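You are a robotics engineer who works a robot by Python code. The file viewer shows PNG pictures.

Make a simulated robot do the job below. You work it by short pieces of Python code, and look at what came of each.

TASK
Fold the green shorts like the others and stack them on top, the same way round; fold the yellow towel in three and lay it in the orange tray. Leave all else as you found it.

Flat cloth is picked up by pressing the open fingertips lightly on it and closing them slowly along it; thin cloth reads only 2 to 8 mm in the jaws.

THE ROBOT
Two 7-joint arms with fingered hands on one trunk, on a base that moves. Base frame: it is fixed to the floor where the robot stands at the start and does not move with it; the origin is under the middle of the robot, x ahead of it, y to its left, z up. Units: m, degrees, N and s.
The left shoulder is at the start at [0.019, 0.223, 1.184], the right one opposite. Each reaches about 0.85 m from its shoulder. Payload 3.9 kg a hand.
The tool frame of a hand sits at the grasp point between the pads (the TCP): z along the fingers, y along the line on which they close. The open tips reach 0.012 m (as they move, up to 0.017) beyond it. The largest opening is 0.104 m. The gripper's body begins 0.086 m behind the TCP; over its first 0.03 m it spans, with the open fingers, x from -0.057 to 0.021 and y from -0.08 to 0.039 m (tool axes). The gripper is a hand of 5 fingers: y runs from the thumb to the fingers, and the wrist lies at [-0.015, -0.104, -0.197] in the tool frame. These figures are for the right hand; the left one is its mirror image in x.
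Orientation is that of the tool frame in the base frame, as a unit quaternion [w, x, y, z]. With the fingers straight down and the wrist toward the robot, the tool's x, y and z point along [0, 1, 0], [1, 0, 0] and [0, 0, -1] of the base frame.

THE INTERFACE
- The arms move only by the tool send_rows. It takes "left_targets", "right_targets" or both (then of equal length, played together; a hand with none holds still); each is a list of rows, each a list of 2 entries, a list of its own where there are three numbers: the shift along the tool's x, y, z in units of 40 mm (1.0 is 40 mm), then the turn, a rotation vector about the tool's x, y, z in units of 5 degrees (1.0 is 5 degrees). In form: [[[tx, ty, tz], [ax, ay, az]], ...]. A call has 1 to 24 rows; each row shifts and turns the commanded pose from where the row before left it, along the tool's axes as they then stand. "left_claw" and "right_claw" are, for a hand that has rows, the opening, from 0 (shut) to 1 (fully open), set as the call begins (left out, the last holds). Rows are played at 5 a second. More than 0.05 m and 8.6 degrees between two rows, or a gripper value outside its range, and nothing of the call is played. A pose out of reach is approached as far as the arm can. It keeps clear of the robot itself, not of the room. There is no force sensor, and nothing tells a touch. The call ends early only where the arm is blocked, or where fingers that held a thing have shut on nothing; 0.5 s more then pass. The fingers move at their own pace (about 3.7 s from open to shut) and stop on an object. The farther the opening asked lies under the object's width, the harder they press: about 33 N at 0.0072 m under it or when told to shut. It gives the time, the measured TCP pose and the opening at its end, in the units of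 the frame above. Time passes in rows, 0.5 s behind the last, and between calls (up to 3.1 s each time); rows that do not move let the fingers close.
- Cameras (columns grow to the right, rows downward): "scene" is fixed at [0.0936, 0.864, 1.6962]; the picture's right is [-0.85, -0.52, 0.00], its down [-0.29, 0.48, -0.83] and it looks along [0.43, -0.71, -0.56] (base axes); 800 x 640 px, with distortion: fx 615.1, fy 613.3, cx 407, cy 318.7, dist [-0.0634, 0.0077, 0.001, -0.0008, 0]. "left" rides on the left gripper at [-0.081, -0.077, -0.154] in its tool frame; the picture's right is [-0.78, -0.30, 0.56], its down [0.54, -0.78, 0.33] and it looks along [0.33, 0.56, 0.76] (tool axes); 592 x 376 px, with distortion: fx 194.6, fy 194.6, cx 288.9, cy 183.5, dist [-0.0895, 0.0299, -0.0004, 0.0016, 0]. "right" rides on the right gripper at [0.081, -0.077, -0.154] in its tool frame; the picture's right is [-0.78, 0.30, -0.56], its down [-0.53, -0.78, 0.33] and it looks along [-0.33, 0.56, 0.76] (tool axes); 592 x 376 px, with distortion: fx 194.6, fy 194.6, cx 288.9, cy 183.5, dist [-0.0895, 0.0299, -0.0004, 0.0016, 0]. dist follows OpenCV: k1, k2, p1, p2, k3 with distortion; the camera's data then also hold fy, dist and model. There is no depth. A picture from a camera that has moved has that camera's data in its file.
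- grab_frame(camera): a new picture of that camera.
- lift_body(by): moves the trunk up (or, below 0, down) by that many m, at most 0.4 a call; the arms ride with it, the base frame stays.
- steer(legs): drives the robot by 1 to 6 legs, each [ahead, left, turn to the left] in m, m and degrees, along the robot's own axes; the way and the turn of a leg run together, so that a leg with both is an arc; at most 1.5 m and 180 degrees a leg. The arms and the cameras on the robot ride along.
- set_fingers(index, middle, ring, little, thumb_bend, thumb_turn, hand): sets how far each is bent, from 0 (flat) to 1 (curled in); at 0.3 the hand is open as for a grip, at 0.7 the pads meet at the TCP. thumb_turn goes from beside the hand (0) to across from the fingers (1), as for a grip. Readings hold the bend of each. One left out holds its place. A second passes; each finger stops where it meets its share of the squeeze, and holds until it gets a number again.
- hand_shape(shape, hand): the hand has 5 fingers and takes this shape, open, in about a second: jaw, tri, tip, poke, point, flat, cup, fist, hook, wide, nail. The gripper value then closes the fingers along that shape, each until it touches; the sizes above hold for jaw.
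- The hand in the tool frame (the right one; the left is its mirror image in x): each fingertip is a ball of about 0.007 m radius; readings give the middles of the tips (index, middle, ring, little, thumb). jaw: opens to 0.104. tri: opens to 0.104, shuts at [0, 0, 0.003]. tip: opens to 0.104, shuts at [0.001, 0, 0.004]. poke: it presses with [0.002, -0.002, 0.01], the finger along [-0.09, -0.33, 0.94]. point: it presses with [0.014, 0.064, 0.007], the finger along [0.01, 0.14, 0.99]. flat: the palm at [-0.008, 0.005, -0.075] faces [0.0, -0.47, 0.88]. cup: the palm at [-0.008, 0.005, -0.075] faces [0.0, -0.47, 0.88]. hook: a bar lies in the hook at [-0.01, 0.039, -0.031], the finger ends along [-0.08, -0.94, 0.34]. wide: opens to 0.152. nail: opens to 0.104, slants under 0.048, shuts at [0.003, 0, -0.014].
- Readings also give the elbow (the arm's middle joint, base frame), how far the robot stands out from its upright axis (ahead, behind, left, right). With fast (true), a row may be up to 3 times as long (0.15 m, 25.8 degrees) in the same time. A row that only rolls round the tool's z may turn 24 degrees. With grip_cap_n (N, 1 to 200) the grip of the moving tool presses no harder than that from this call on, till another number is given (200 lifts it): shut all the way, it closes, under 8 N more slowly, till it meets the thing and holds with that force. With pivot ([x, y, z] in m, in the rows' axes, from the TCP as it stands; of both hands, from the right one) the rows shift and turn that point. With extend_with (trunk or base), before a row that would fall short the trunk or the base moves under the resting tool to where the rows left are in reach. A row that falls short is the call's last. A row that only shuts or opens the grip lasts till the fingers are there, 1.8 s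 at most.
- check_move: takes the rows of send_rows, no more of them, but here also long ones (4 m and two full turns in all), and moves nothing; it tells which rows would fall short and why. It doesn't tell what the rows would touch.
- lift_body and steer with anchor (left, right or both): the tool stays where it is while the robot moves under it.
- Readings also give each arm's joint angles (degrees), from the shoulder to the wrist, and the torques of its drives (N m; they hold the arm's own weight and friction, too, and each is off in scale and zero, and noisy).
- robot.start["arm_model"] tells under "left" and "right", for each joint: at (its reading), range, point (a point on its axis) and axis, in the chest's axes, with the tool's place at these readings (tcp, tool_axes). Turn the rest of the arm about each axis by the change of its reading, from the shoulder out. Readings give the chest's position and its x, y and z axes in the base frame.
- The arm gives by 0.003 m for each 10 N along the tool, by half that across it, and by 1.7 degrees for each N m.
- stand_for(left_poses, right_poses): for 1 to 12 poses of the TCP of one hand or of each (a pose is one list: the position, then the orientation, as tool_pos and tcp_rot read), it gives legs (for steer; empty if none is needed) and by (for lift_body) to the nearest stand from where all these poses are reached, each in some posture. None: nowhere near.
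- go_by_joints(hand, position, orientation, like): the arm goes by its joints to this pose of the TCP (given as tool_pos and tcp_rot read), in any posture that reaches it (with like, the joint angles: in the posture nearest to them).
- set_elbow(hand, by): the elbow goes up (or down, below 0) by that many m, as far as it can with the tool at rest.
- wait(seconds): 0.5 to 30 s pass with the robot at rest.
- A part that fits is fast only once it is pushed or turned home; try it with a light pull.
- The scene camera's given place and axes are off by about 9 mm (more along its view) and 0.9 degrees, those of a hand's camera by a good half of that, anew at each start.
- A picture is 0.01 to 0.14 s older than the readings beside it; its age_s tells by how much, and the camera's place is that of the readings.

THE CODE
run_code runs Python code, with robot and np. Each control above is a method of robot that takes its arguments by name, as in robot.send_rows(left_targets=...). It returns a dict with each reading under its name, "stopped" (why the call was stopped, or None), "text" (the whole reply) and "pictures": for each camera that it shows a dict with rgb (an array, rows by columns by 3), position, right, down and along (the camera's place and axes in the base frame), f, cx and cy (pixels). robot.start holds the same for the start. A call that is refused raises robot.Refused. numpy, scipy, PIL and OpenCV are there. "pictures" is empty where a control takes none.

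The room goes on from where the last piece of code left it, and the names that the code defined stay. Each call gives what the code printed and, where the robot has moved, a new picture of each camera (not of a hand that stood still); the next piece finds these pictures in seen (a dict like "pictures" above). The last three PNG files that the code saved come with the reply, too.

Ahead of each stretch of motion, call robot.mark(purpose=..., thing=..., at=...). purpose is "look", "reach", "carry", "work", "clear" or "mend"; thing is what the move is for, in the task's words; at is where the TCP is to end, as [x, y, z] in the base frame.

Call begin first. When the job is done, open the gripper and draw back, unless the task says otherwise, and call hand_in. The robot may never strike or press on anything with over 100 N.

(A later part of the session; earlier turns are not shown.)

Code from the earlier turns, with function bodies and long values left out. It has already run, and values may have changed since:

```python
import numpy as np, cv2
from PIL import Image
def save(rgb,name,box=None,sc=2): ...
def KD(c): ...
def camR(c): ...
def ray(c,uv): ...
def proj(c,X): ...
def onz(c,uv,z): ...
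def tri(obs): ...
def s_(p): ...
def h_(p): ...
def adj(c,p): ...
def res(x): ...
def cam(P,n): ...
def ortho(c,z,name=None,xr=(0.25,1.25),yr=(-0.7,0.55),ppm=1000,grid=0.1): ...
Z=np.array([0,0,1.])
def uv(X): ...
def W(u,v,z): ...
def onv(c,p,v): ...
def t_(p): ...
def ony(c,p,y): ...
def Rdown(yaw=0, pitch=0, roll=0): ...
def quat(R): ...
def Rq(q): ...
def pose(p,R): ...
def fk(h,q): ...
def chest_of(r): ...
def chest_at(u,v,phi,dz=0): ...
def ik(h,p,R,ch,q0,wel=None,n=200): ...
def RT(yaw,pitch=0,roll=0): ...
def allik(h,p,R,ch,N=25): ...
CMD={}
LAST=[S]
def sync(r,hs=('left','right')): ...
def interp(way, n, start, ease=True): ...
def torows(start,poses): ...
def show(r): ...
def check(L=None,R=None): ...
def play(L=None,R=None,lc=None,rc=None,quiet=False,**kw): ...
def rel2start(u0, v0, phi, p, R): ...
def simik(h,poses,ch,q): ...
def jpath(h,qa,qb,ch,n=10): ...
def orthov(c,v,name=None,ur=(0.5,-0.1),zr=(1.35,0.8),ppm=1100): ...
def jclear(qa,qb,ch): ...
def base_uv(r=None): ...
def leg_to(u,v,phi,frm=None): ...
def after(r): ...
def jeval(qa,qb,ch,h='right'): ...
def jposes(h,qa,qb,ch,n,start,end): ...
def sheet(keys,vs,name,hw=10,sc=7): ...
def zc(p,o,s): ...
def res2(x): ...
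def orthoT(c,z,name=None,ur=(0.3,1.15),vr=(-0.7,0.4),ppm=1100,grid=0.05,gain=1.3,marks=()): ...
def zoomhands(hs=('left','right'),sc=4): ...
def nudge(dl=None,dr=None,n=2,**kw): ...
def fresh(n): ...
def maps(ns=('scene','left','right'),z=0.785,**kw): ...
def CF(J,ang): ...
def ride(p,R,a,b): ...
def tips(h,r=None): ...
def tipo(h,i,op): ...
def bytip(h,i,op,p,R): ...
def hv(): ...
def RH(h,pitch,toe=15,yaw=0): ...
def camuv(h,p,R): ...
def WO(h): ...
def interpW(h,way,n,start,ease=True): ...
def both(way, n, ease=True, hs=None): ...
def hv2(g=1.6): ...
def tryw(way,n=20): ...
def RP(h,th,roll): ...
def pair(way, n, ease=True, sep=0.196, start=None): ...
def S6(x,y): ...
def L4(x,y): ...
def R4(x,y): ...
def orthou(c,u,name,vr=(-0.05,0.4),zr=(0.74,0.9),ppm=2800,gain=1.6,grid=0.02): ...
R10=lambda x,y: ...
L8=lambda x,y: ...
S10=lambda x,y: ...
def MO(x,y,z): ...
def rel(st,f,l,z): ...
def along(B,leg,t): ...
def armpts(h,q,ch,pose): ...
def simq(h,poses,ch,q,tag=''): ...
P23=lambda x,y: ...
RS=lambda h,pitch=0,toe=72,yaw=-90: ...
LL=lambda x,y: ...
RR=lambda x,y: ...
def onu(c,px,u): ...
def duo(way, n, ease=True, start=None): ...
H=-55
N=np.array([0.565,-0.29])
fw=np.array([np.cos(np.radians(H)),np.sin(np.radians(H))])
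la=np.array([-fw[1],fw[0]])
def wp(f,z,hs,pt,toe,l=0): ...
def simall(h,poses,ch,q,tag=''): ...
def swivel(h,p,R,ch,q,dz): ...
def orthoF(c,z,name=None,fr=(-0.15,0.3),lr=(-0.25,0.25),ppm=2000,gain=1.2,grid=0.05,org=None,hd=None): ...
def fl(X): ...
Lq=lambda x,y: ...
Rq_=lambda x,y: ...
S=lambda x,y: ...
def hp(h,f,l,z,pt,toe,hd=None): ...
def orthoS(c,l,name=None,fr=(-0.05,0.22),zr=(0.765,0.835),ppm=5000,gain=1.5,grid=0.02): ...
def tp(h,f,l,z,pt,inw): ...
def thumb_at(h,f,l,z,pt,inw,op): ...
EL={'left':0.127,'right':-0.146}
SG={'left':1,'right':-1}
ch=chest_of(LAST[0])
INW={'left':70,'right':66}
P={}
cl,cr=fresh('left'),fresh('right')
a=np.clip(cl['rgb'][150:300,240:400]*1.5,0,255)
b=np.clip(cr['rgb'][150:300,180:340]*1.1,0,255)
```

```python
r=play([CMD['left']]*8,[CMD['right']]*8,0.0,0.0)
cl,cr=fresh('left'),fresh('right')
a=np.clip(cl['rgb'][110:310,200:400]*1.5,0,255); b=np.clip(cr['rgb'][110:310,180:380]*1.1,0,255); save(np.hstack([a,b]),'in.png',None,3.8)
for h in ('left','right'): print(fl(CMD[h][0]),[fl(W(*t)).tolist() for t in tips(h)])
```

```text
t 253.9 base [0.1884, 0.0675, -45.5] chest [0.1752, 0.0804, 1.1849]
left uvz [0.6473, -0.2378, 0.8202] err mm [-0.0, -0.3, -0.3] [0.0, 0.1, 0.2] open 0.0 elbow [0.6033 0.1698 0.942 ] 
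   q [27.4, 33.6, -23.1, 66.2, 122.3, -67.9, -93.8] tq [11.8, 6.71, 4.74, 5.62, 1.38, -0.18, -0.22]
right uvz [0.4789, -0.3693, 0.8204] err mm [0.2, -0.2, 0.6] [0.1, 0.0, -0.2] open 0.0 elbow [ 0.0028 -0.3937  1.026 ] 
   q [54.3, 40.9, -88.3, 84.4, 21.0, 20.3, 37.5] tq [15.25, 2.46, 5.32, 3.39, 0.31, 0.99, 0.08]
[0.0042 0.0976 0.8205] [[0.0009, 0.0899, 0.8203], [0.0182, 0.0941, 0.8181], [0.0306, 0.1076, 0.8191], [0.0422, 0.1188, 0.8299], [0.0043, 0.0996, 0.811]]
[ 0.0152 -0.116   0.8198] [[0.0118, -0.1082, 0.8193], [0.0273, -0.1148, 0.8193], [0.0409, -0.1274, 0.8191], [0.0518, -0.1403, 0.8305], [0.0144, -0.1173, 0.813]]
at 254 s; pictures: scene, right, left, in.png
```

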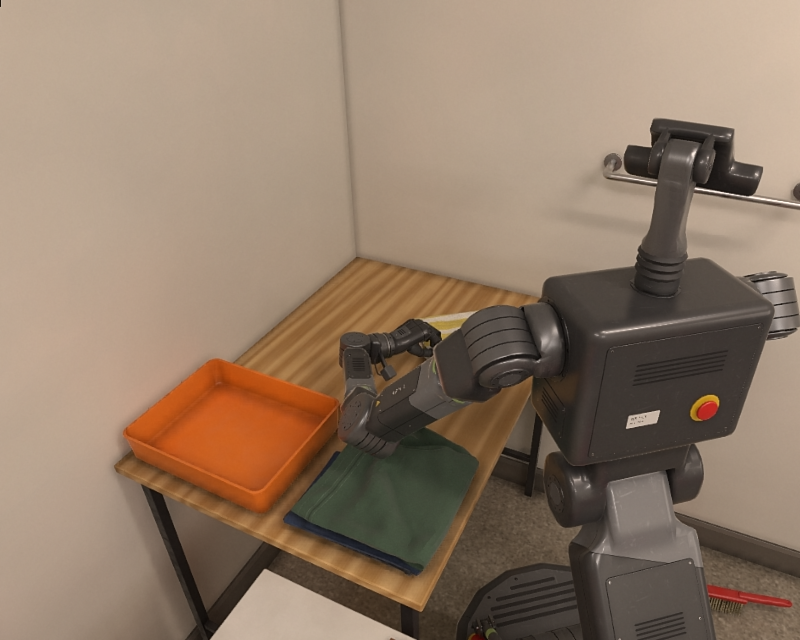

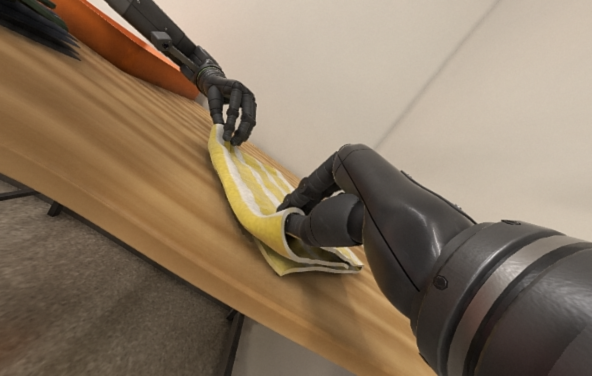

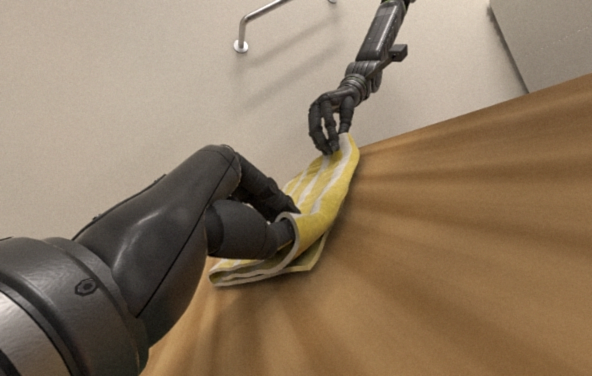

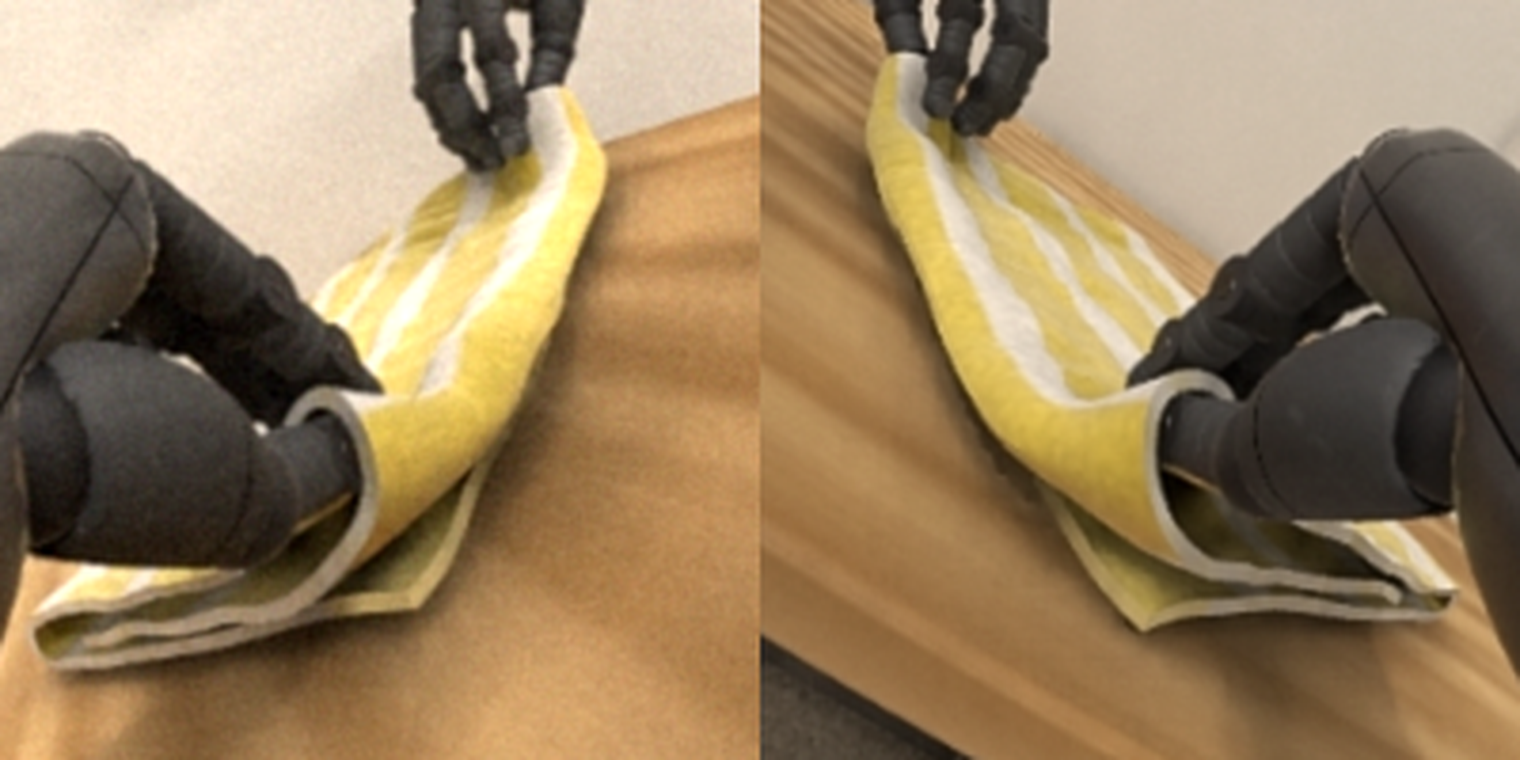

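```python
L0={'left':0.102,'right':-0.120}; ch=chest_of(LAST[0])
for h in ('left','right'):
    d=0.008 if h=='right' else 0; k=-4 if h=='right' else 0
    P[h]=interp([tp(h,0.03+d,L0[h],0.885,41,65+k),tp(h,0.10+d,L0[h],0.965,36,55+k),tp(h,0.165+d,L0[h],1.0,33,48+k),tp(h,0.195+d*0.6,L0[h],1.003,32,45+k)],13,CMD[h])
    simall(h,P[h],ch,LAST[0][h+'_joint angles'])
if check(P['left'],P['right']):
    r=play(P['left'],P['right'])
    cs,cl,cr=fresh('scene'),fresh('left'),fresh('right')
    save(np.clip(cl['rgb']*1.3,0,255),'l.png',(150,100,522,376),3.5); save(np.clip(cr['rgb']*1.0,0,255),'r.png',(70,100,442,376),3.5); save(cs['rgb'],'s.png',(330,200,590,400),5)
```

```text
left [63, 29, -38, 59, 95, -50, -49] err 0.0 elbow [0.66 0.06 1.06] minv [0.66 0.06 1.06] wrist [ 0.81 -0.2   1.11] q6 [-66. -50.] q4 [59. 78.]
 right [97, 29, -112, 74, 47, -6, 54] err 0.0 elbow [ 0.11 -0.43  1.2 ] minv [ 0.06 -0.43  1.17] wrist [ 0.39 -0.49  1.11] q6 [-7. 18.] q4 [74. 94.]
every row is in reach
t 257.7 base [0.1884, 0.0675, -45.5] chest [0.1764, 0.0793, 1.1854]
left uvz [0.7606, -0.3915, 1.0031] err mm [0.3, -0.3, 0.1] [0.1, 0.0, 0.0] open 0.0 elbow [0.6622 0.0567 1.055 ] 
   q [62.3, 29.6, -37.3, 59.2, 94.1, -50.2, -48.5] tq [17.67, 4.38, 5.54, 4.66, 0.88, 0.74, -0.23]
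right uvz [0.5808, -0.5235, 1.003] err mm [-0.4, -1.0, 0.0] [-0.1, 0.0, 0.0] open 0.0 elbow [ 0.1027 -0.4279  1.202 ] 
   q [96.5, 28.8, -111.1, 74.4, 46.5, -6.7, 54.6] tq [21.3, 0.41, 6.48, -1.29, -0.11, 0.32, -0.04]
at 258 s; pictures: scene, right, left, l.png, r.png, s.png
```

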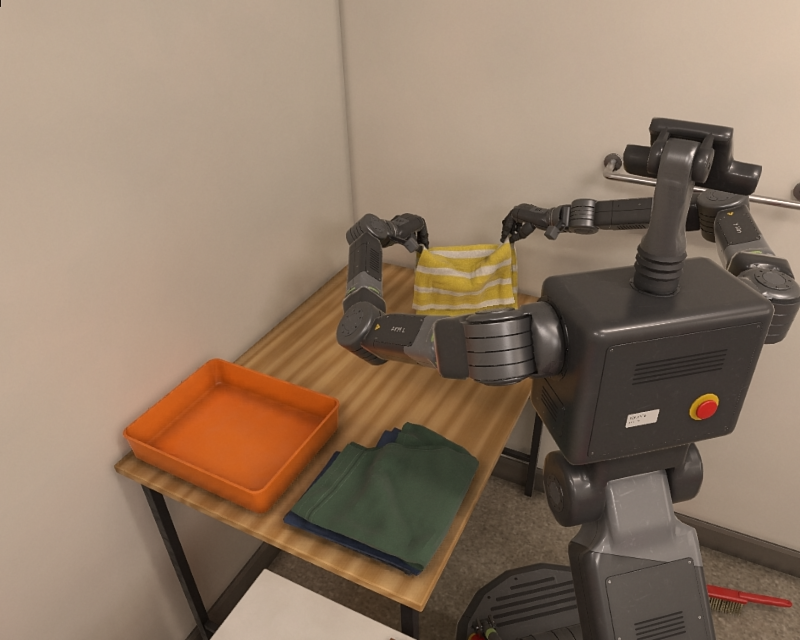

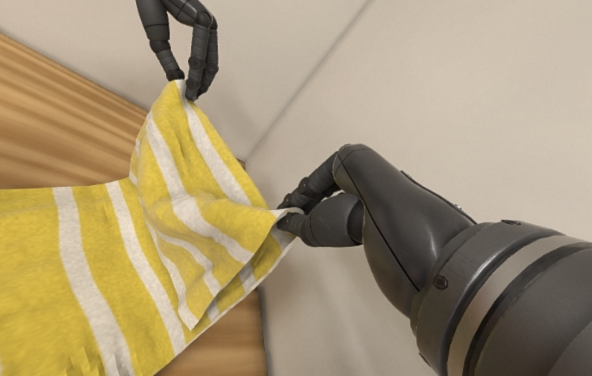

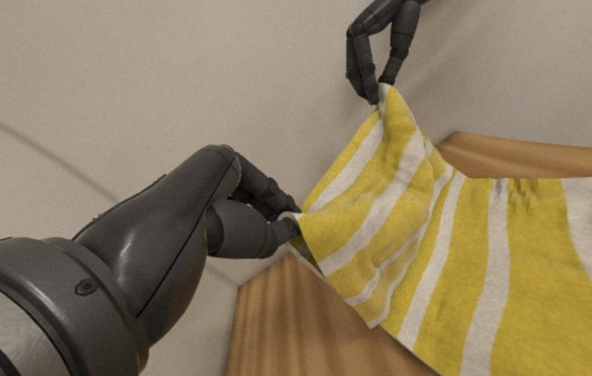

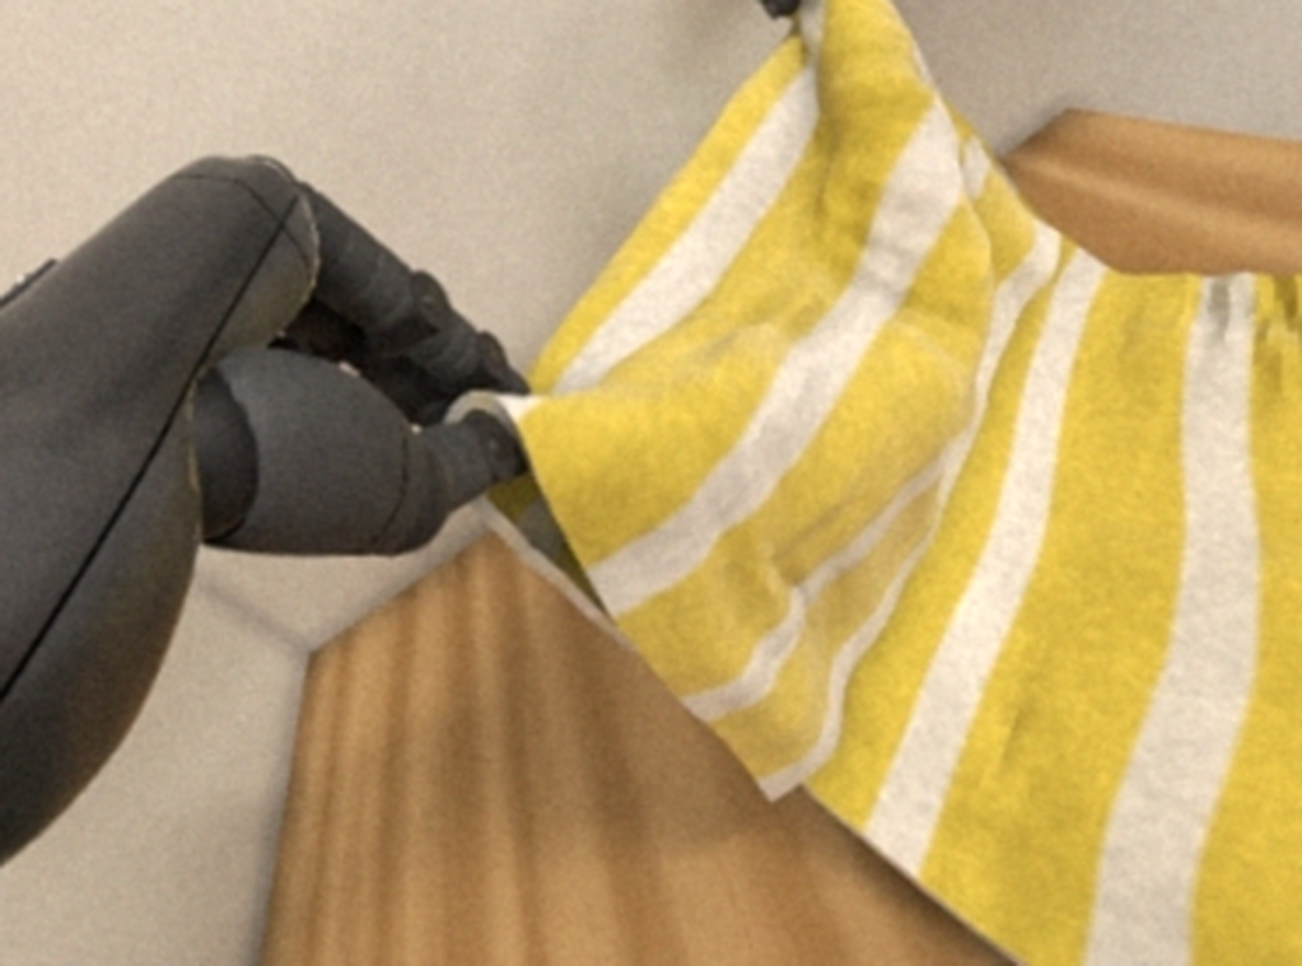

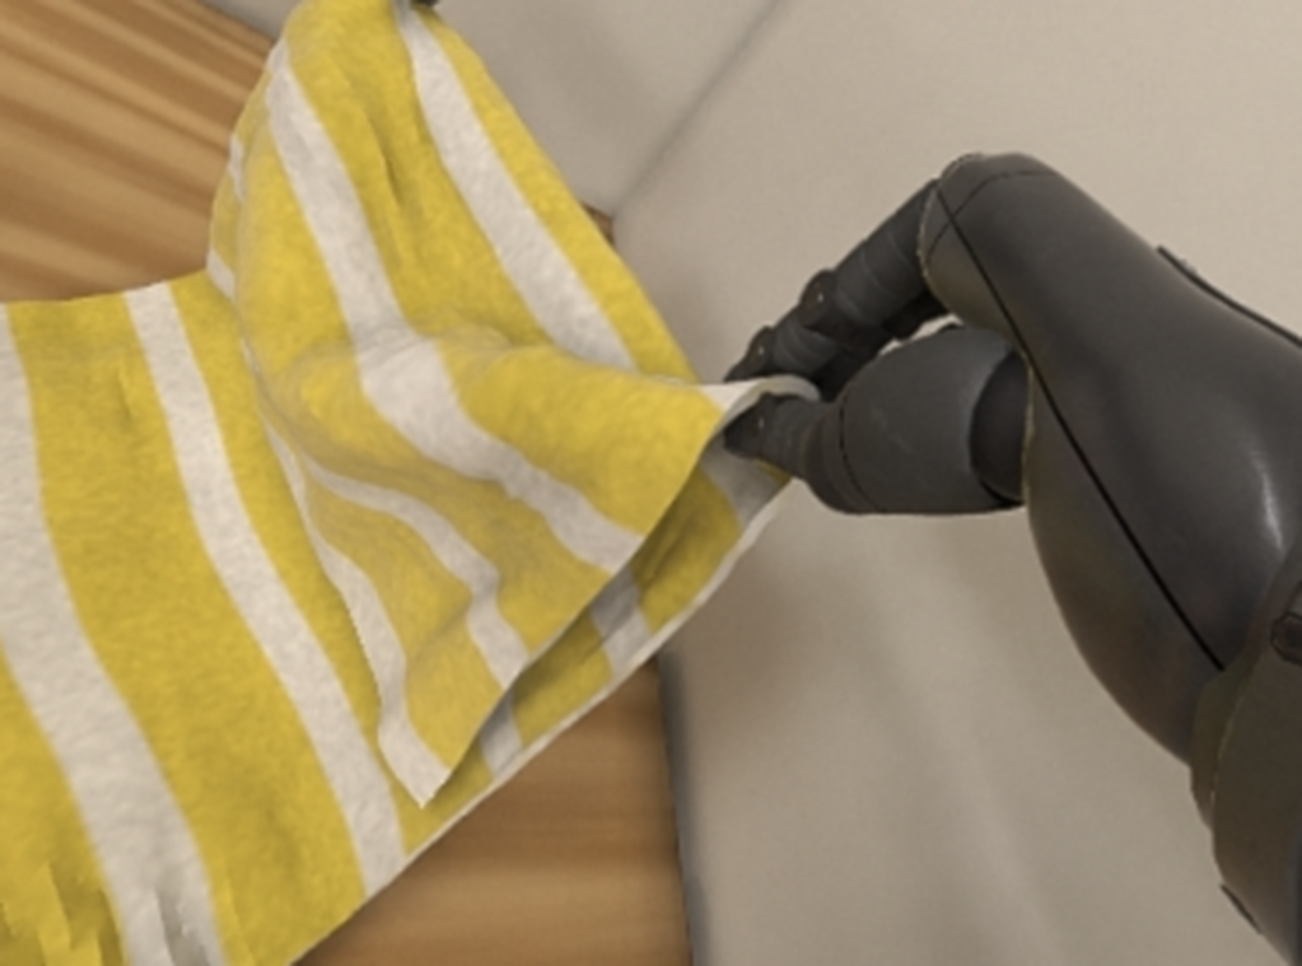

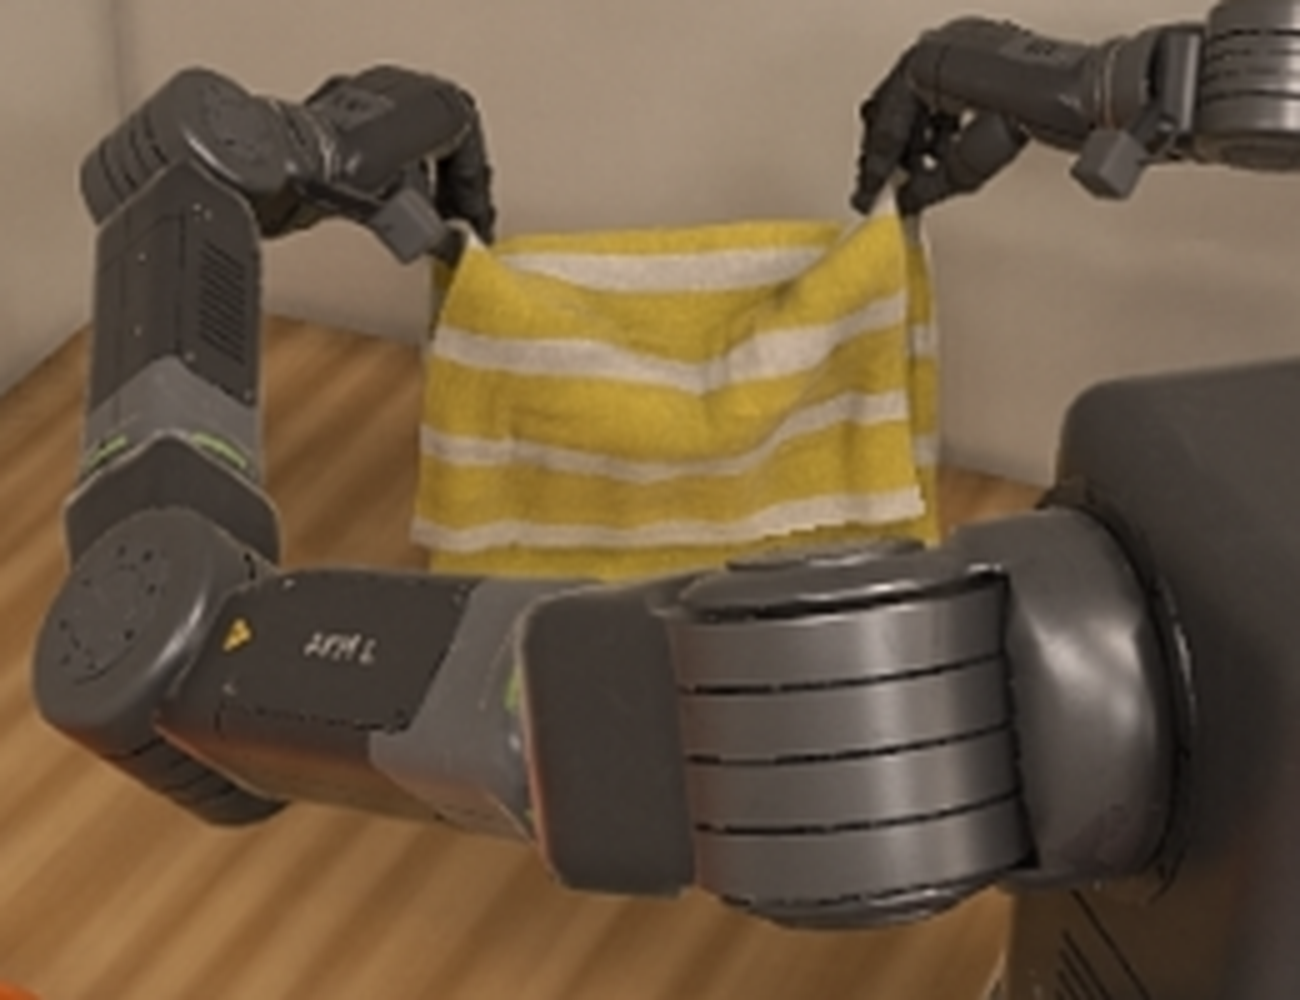

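```python
a=orthoF(cl,0.786,None,fr=(-0.05,0.28),lr=(-0.2,0.2),ppm=1700); b=orthoF(cr,0.786,None,fr=(-0.05,0.28),lr=(-0.2,0.2),ppm=1700,gain=1.0)
Image.fromarray(np.hstack([a,b])).save('m.png')
Lq=lambda x,y:(150+x/3.5,100+y/3.5); Rq_=lambda x,y:(70+x/3.5,100+y/3.5); S=lambda x,y:(330+x/5,200+y/5)
for nm,o in dict(hemL=[(cl,Lq(772,800)),(cs,S(413,541)),(cr,Rq_(208,277))],hemR=[(cr,Rq_(423,806)),(cs,S(923,512)),(cl,Lq(1060,235))],belly=[(cs,S(705,378)),(cr,Rq_(385,368))]).items():
    X,e=tri(o); print(nm,fl(X),e)
```

```text
hemL [0.1899 0.1279 0.8173] [0.004, 0.0086, 0.01]
hemR [ 0.1595 -0.1413  0.8328] [0.0026, 0.0011, 0.0026]
belly [ 0.1721 -0.0226  0.9171] [0.003, 0.003]
at 258 s; pictures: m.png
```

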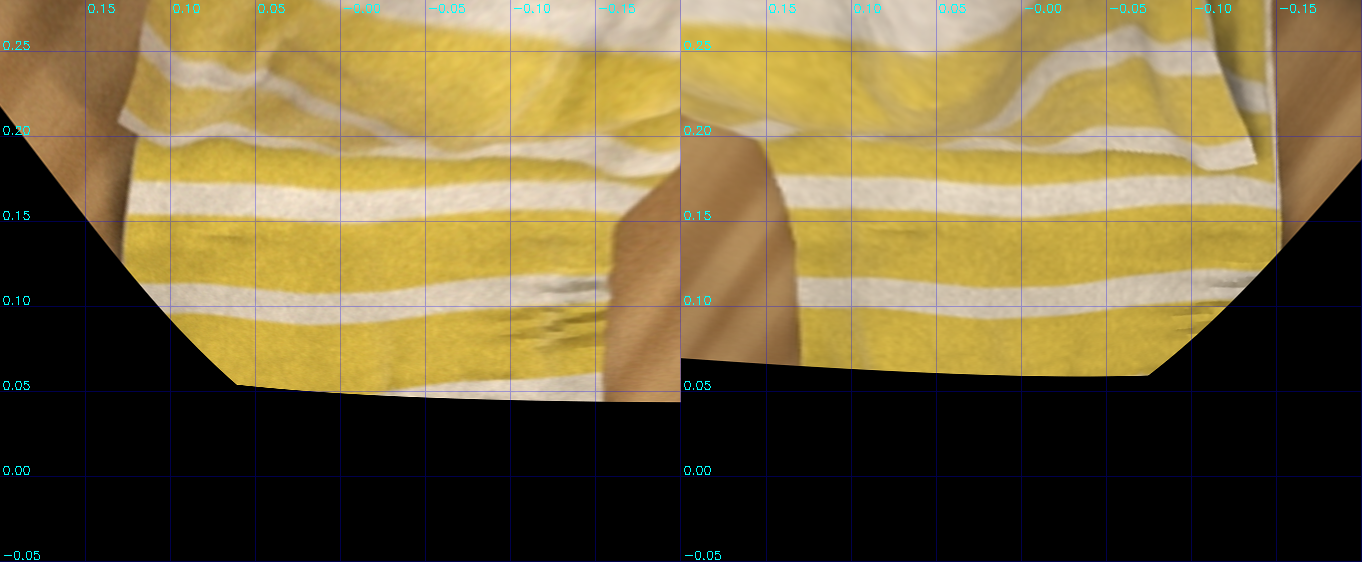

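```python
ch=chest_of(LAST[0])
for h in ('left','right'):
    d=0.005 if h=='right' else 0; e=0.014 if h=='right' else 0; k=-4 if h=='right' else 0; l0=L0[h]
    P[h]=interp([tp(h,0.2+e,l0,0.972-e*0.8,32,46+k),tp(h,0.16+e,l0,0.955-e*0.5,34,51+k),tp(h,0.11+d,l0,0.933,36,56+k),tp(h,0.06+d,l0,0.89,40,63+k),tp(h,0.03+d,l0,0.845,43,69+k),tp(h,0.017+d,l0,0.815,44,72+k)],17,CMD[h])
    simall(h,P[h],ch,LAST[0][h+'_joint angles'])
if check(P['left'],P['right']):
    r=play(P['left'],P['right'])
    cs,cl,cr=fresh('scene'),fresh('left'),fresh('right')
    a=np.clip(cl['rgb'][110:310,190:400]*1.5,0,255); b=np.clip(cr['rgb'][110:310,180:390]*1.1,0,255); save(np.hstack([a,b]),'in.png',None,3.6)
    Image.fromarray(np.vstack([orthoS(cl,0.128,gain=1.6,zr=(0.76,0.84)),orthoS(cr,-0.149,gain=1.1,zr=(0.76,0.84))])).save('f.png')
    a=orthoF(cl,0.786,None,fr=(-0.05,0.28),lr=(-0.2,0.2),ppm=1700); b=orthoF(cr,0.786,None,fr=(-0.05,0.28),lr=(-0.2,0.2),ppm=1700,gain=1.0)
    Image.fromarray(np.hstack([a,b])).save('m.png')
```

```text
left [32, 31, -23, 58, 121, -73, -96] err 0.0 elbow [0.61 0.14 0.95] minv [0.66 0.05 1.05] wrist [ 0.8  -0.09  0.88] q6 [-73. -50.] q4 [55. 72.]
 right [59, 40, -96, 80, 26, 26, 35] err 0.0 elbow [ 0.02 -0.4   1.04] minv [ 0.06 -0.43  1.13] wrist [ 0.28 -0.44  0.88] q6 [-5. 26.] q4 [67. 90.]
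every row is in reach
t 262.0 base [0.1884, 0.0675, -45.5] chest [0.1754, 0.0801, 1.1847]
left uvz [0.6582, -0.2453, 0.8152] err mm [-0.2, 0.1, 0.2] [-0.0, 0.2, 0.1] open 0.0 elbow [0.6075 0.1442 0.947 ] 
   q [32.0, 31.2, -23.6, 58.1, 121.5, -73.3, -96.5] tq [12.19, 6.6, 3.94, 5.79, 1.37, -0.1, -0.19]
right uvz [0.4788, -0.3766, 0.8156] err mm [-0.6, 0.2, 0.6] [0.3, 0.2, 0.1] open 0.0 elbow [ 0.0159 -0.4032  1.041 ] 
   q [59.4, 39.8, -95.8, 80.5, 26.1, 25.7, 35.9] tq [16.41, 1.25, 5.31, 1.98, 0.27, 1.16, 0.1]
at 262 s; pictures: scene, right, left, in.png, f.png, m.png
```

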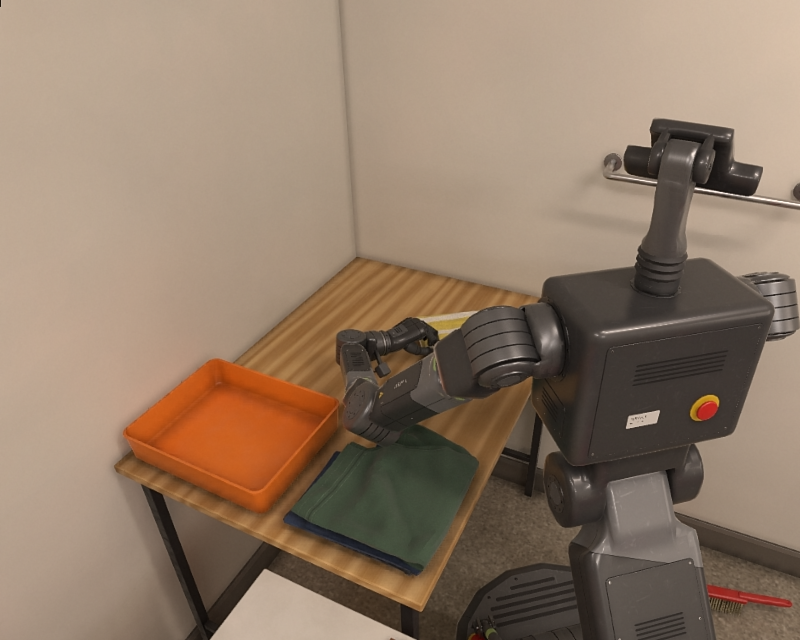

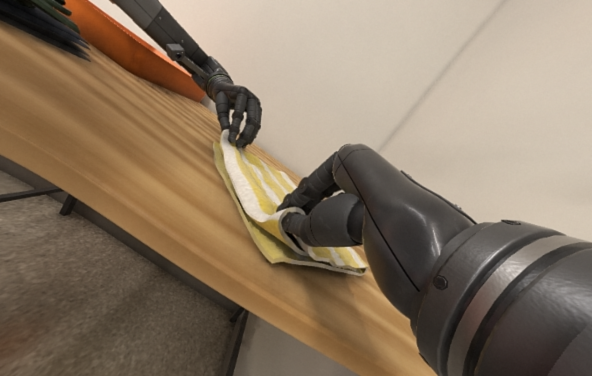

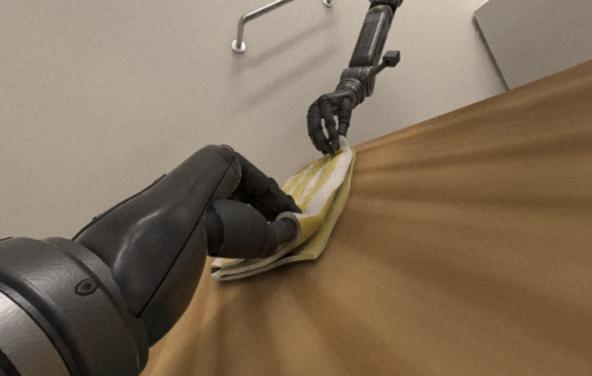

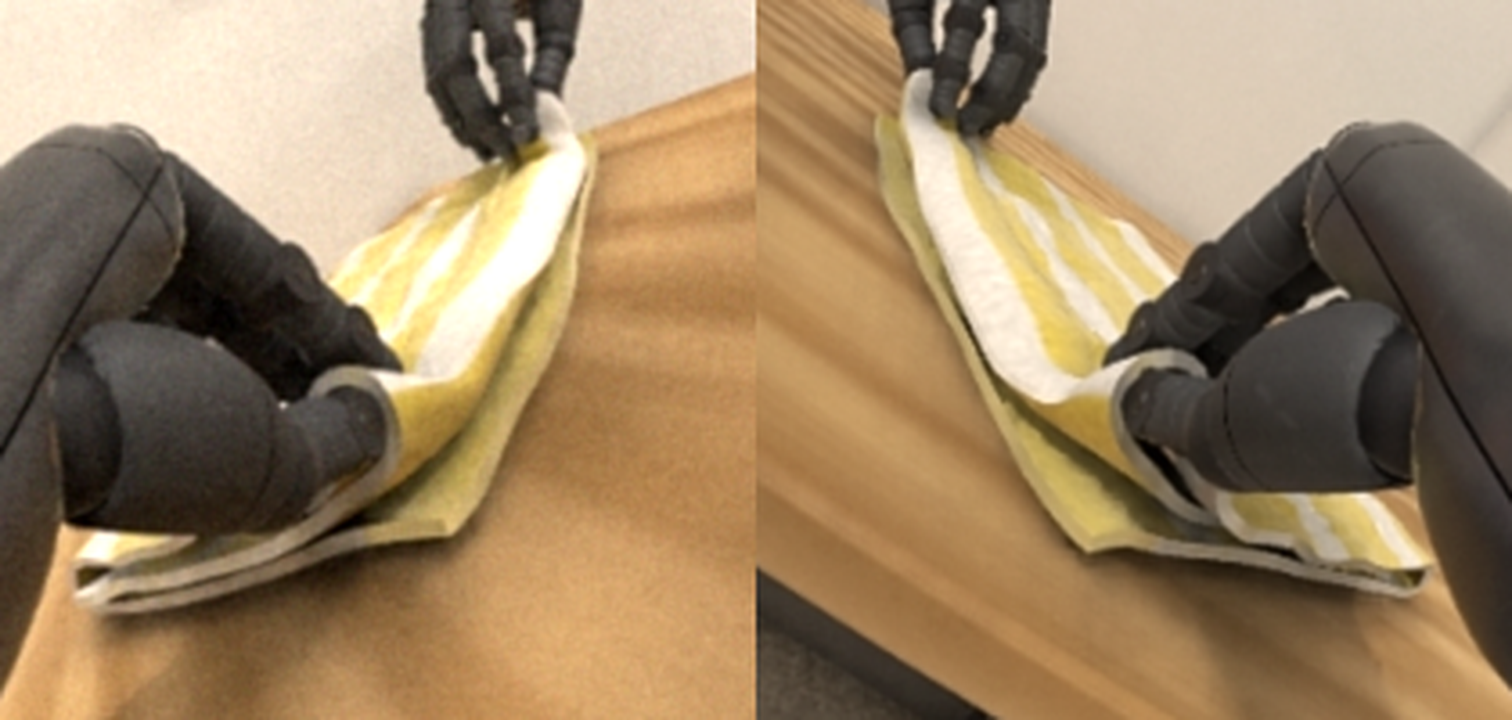

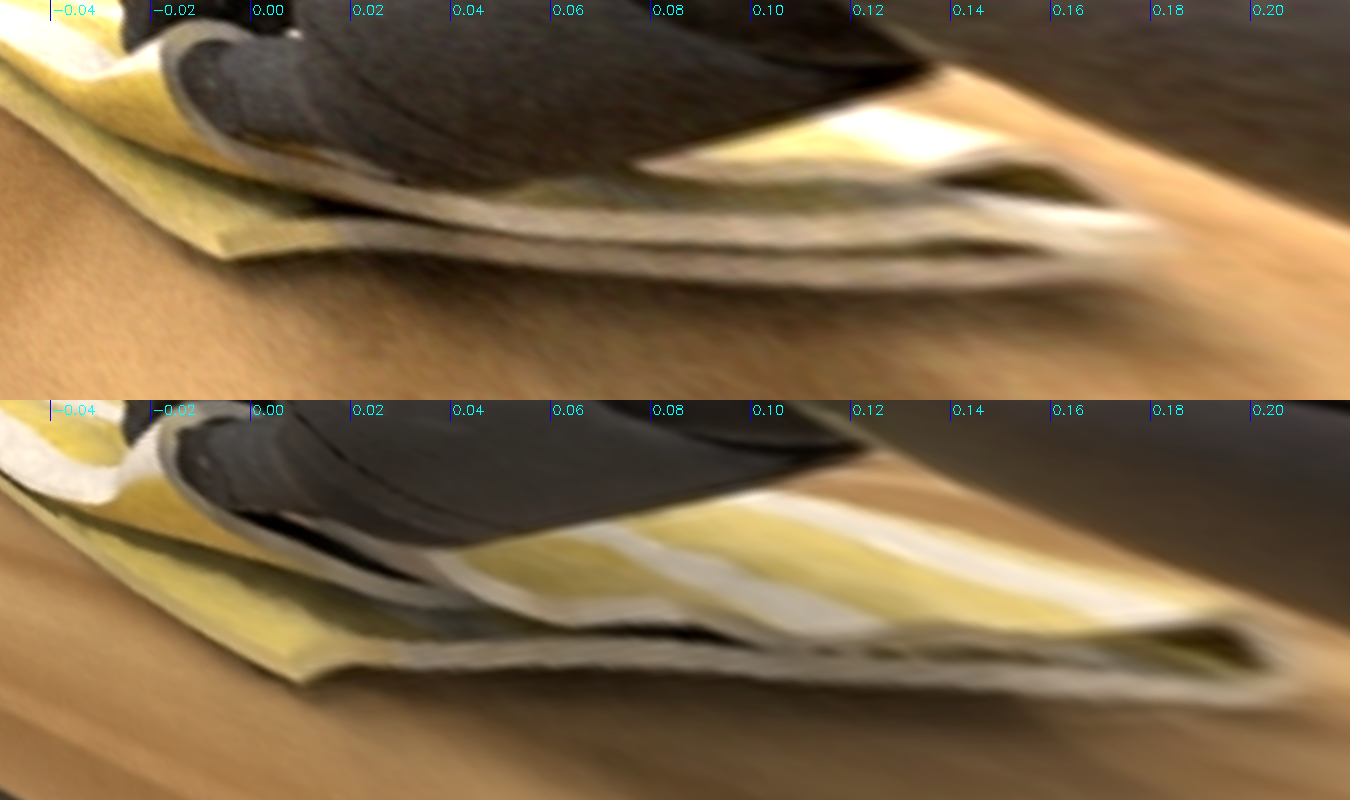

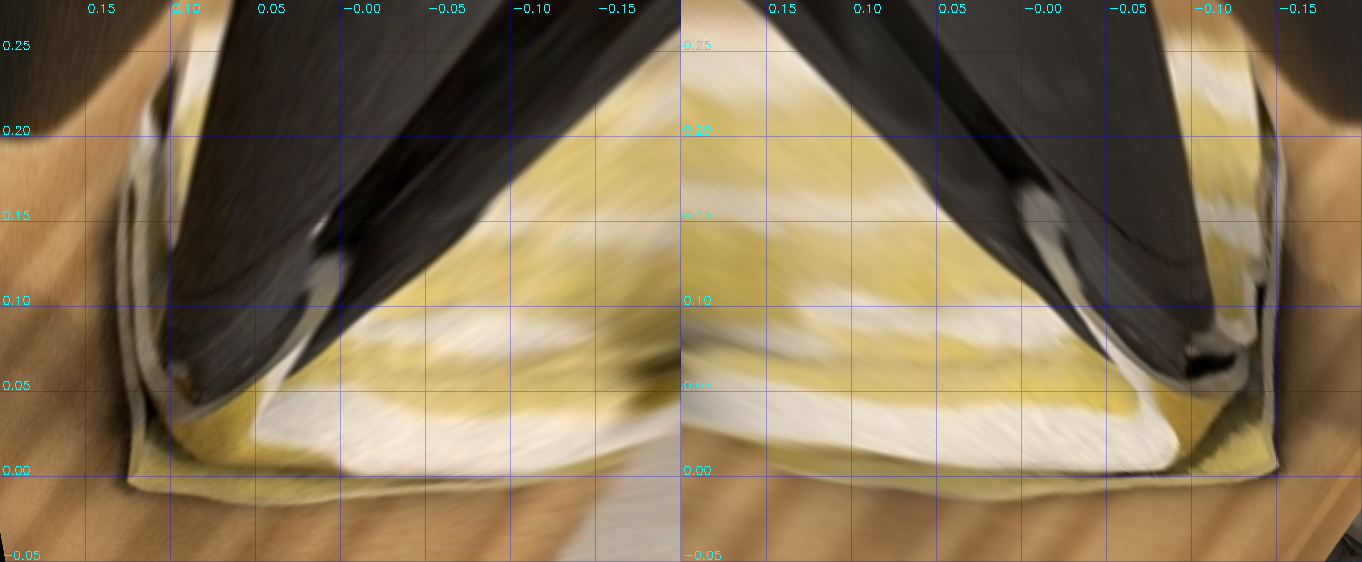

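```python
def RK(h,hd,al,pt,toe): return RH(h,pt,toe,hd+(al if h=='right' else -al))
def pk(h,f,l,z,al=20,pt=0,toe=7): p=N+f*fw+l*la; return (W(p[0],p[1],z),RK(h,H+90,al,pt,toe))
def duo2(way,n,start=None,ease=True):
    # way: (u mid, v mid, z, heading, half spacing, inward yaw, pitch, toe)
    s0=start or (CMD['left'],CMD['right'])
    return [interp([(rel((w[0],w[1],w[3]),0,s*w[4],w[2]),RK(h,w[3],w[5],w[6],w[7])) for w in way],n,st,ease) for h,s,st in (('left',1,s0[0]),('right',-1,s0[1]))]
def camgap(L,R): return round(min(np.linalg.norm((a[0]+a[1]@[-0.081,-0.077,-0.154])-(b[0]+b[1]@[0.081,-0.077,-0.154])) for a,b in zip(L,R)),3)
Bn=tuple(base_uv()); ch=chest_of(LAST[0]); FP={'left':0.022,'right':0.162}
REL={}
for h in ('left','right'):
    s=SG[h]; p0,R0=CMD[h]; back=-R0[:,1].copy(); back[2]=0; back/=np.linalg.norm(back)
    a=interp([(p0+Z*0.006+back*(-0.003),R0)],3,CMD[h],False)
    end=tp(h,0.03,0.17,0.94,16,20) if h=='left' else tp(h,0.03,-0.15,0.93,26,58)
    b=interp([(a[-1][0]+back*0.042+Z*0.002,R0),(a[-1][0]+back*0.055+Z*0.04,RT(H+(-60 if s>0 else 65),36)),end],16,a[-1])
    REL[h]=a+b
for B3,B4 in (((0.23,-0.07,-12),(0.28,0.05,3)),((0.25,-0.10,-5),(0.28,0.06,4))):
    print('=====',B3,B4); ch3=chest_at(*B3); ch4=chest_at(*B4); qq={}; st={}; PP={}
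    for h in ('left','right'):
        q=simall(h,REL[h],ch,LAST[0][h+'_joint angles'],'rel'); s0=ride(*REL[h][-1],Bn,B3); print('   after steer',np.round(uv(s0[0]),2))
        PP[h]=interp([pk(h,FP[h],0.115,0.87,pt=5),pk(h,FP[h],0.115,0.792)],18,s0); qq[h]=simall(h,PP[h],ch3,q,'pick')
    print('camgap',camgap(PP['left'],PP['right']))
    m=N+0.092*fw+0.115*la
    up=duo2([(m[0]-0.02,m[1]-0.015,0.88,35,0.07,20,5,8),(m[0]-0.09,m[1]-0.05,1.02,28,0.07,18,20,10),(m[0]-0.03,m[1]+0.02,1.14,10,0.07,15,40,14)],16,(PP['left'][-1],PP['right'][-1]))
    for i,h in enumerate(('left','right')): qq[h]=simall(h,up[i],ch3,qq[h],'lift')
    s0=[ride(*up[i][-1],B3,B4) for i in (0,1)]; print('after steer',np.round(uv((s0[0][0]+s0[1][0])/2),2))
    ov=duo2([(1.03,0.183,1.135,0,0.07,15,52,14),(1.05,0.183,1.06,0,0.07,15,55,14)],14,s0)
    for i,h in enumerate(('left','right')): qq[h]=simall(h,ov[i],ch4,qq[h],'over')
    dn=duo2([(1.0,0.183,1.01,0,0.07,16,46,13),(0.9,0.183,0.93,0,0.07,18,25,10),(0.81,0.183,0.815,0,0.07,20,0,7)],16,(ov[0][-1],ov[1][-1]))
    for i,h in enumerate(('left','right')): qq[h]=simall(h,dn[i],ch4,qq[h],'down')
    print('camgap',camgap(*up),camgap(*ov),camgap(*dn))
```

```text
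===== (0.23, -0.07, -12) (0.28, 0.05, 3)
rel left [34, 52, -28, 109, 51, -57, 13] err 0.0 elbow [0.66 0.22 1.01] minv [0.61 0.14 0.95] wrist [ 0.7  -0.06  1.1 ] q6 [-76. -38.] q4 [ 58. 109.]
   after steer [0.8  0.06 0.94]
pick left [32, -9, -53, 82, -16, -95, 80] err 0.0 elbow [0.45 0.04 0.91] minv [0.47 0.03 0.93] wrist [ 0.56 -0.23  0.99] q6 [-105.  -59.] q4 [ 82. 117.]
rel right [95, 46, -117, 104, 34, -3, 54] err 0.0 elbow [ 0.01 -0.43  1.19] minv [ 0.01 -0.43  1.19] wrist [ 0.28 -0.43  1.06] q6 [-3. 27.] q4 [ 80. 104.]
   after steer [ 0.72 -0.24  0.93]
pick right [92, 22, -144, 52, 2, 43, 94] err 0.0 elbow [ 0.48 -0.46  1.17] minv [ 0.4  -0.56  1.2 ] wrist [ 0.72 -0.46  0.99] q6 [-1. 43.] q4 [ 52. 102.]
camgap 0.077
lift left [46, -9, -48, 124, -27, -101, 43] err 11.8 elbow [0.51 0.03 0.96] minv [ 0.46 -0.02  0.95] wrist [ 0.48 -0.13  1.22] q6 [-112.  -98.] q4 [ 85. 124.]
lift right [131, 66, -133, 111, 4, 10, 108] err 0.0 elbow [ 0.26 -0.6   1.27] minv [ 0.26 -0.6   1.27] wrist [ 0.54 -0.49  1.22] q6 [10. 43.] q4 [ 56. 111.]
after steer [ 0.77 -0.04  1.14]
over left [59, 14, -17, 50, 91, -28, -56] err 0.0 elbow [0.56 0.36 1.03] minv [0.53 0.24 0.96] wrist [0.86 0.37 1.08] q6 [-97. -27.] q4 [ 50. 124.]
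over right [80, 11, -87, 53, -35, -21, 125] err 0.0 elbow [ 0.63 -0.2   1.12] minv [ 0.46 -0.45  1.27] wrist [ 0.86 -0.    1.08] q6 [-25.   6.] q4 [ 53. 110.]
down left [35, 31, -33, 90, 45, -66, 8] err 0.0 elbow [0.45 0.44 0.95] minv [0.55 0.37 1.02] wrist [0.73 0.33 1.01] q6 [-66. -27.] q4 [54. 91.]
down right [92, 11, -124, 84, 49, -37, 90] err 0.0 elbow [ 0.64 -0.2   1.17] minv [ 0.63 -0.24  1.17] wrist [0.73 0.04 1.01] q6 [-39. -23.] q4 [57. 86.]
camgap 0.08 0.144 0.077
===== (0.25, -0.1, -5) (0.28, 0.06, 4)
rel left [34, 52, -28, 109, 51, -57, 13] err 0.0 elbow [0.66 0.22 1.01] minv [0.61 0.14 0.95] wrist [ 0.7  -0.06  1.1 ] q6 [-76. -38.] q4 [ 58. 109.]
   after steer [0.8  0.1  0.94]
pick left [30, -9, -58, 86, -16, -95, 77] err 0.0 elbow [0.44 0.04 0.91] minv [0.46 0.03 0.92] wrist [ 0.56 -0.23  0.99] q6 [-105.  -59.] q4 [ 86. 119.]
rel right [95, 46, -117, 104, 34, -3, 54] err 0.0 elbow [ 0.01 -0.43  1.19] minv [ 0.01 -0.43  1.19] wrist [ 0.28 -0.43  1.06] q6 [-3. 27.] q4 [ 80. 104.]
   after steer [ 0.76 -0.21  0.93]
pick right [97, 35, -143, 72, -5, 29, 98] err 0.0 elbow [ 0.51 -0.52  1.19] minv [ 0.47 -0.57  1.2 ] wrist [ 0.72 -0.46  0.99] q6 [-1. 31.] q4 [ 72. 103.]
camgap 0.077
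lift left [45, -11, -50, 128, -24, -101, 41] err 13.3 elbow [0.51 0.03 0.96] minv [ 0.46 -0.02  0.94] wrist [ 0.48 -0.13  1.22] q6 [-112.  -98.] q4 [ 89. 128.]
lift right [147, 78, -144, 123, -60, 7, 169] err 1.0 elbow [ 0.28 -0.65  1.24] minv [ 0.28 -0.65  1.23] wrist [ 0.54 -0.49  1.22] q6 [ 7. 36.] q4 [ 75. 123.]
after steer [ 0.73 -0.05  1.14]
over left [59, 12, -18, 49, 90, -27, -57] err 0.0 elbow [0.56 0.37 1.03] minv [0.52 0.24 0.96] wrist [0.86 0.37 1.08] q6 [-97. -27.] q4 [ 49. 127.]
over right [97, 10, -125, 56, -32, -32, 159] err 1.4 elbow [ 0.64 -0.18  1.2 ] minv [ 0.42 -0.46  1.26] wrist [ 0.86 -0.    1.08] q6 [-32.   2.] q4 [ 56. 121.]
down left [35, 28, -33, 90, 43, -67, 7] err 0.0 elbow [0.45 0.44 0.95] minv [0.55 0.38 1.02] wrist [0.73 0.33 1.01] q6 [-67. -27.] q4 [53. 90.]
down right [104, 2, -144, 86, 45, -25, 113] err 0.0 elbow [ 0.64 -0.14  1.24] minv [ 0.64 -0.19  1.23] wrist [0.73 0.04 1.01] q6 [-35. -25.] q4 [59. 89.]
camgap 0.08 0.147 0.077
at 262 s; pictures: none, as the robot has not moved
```

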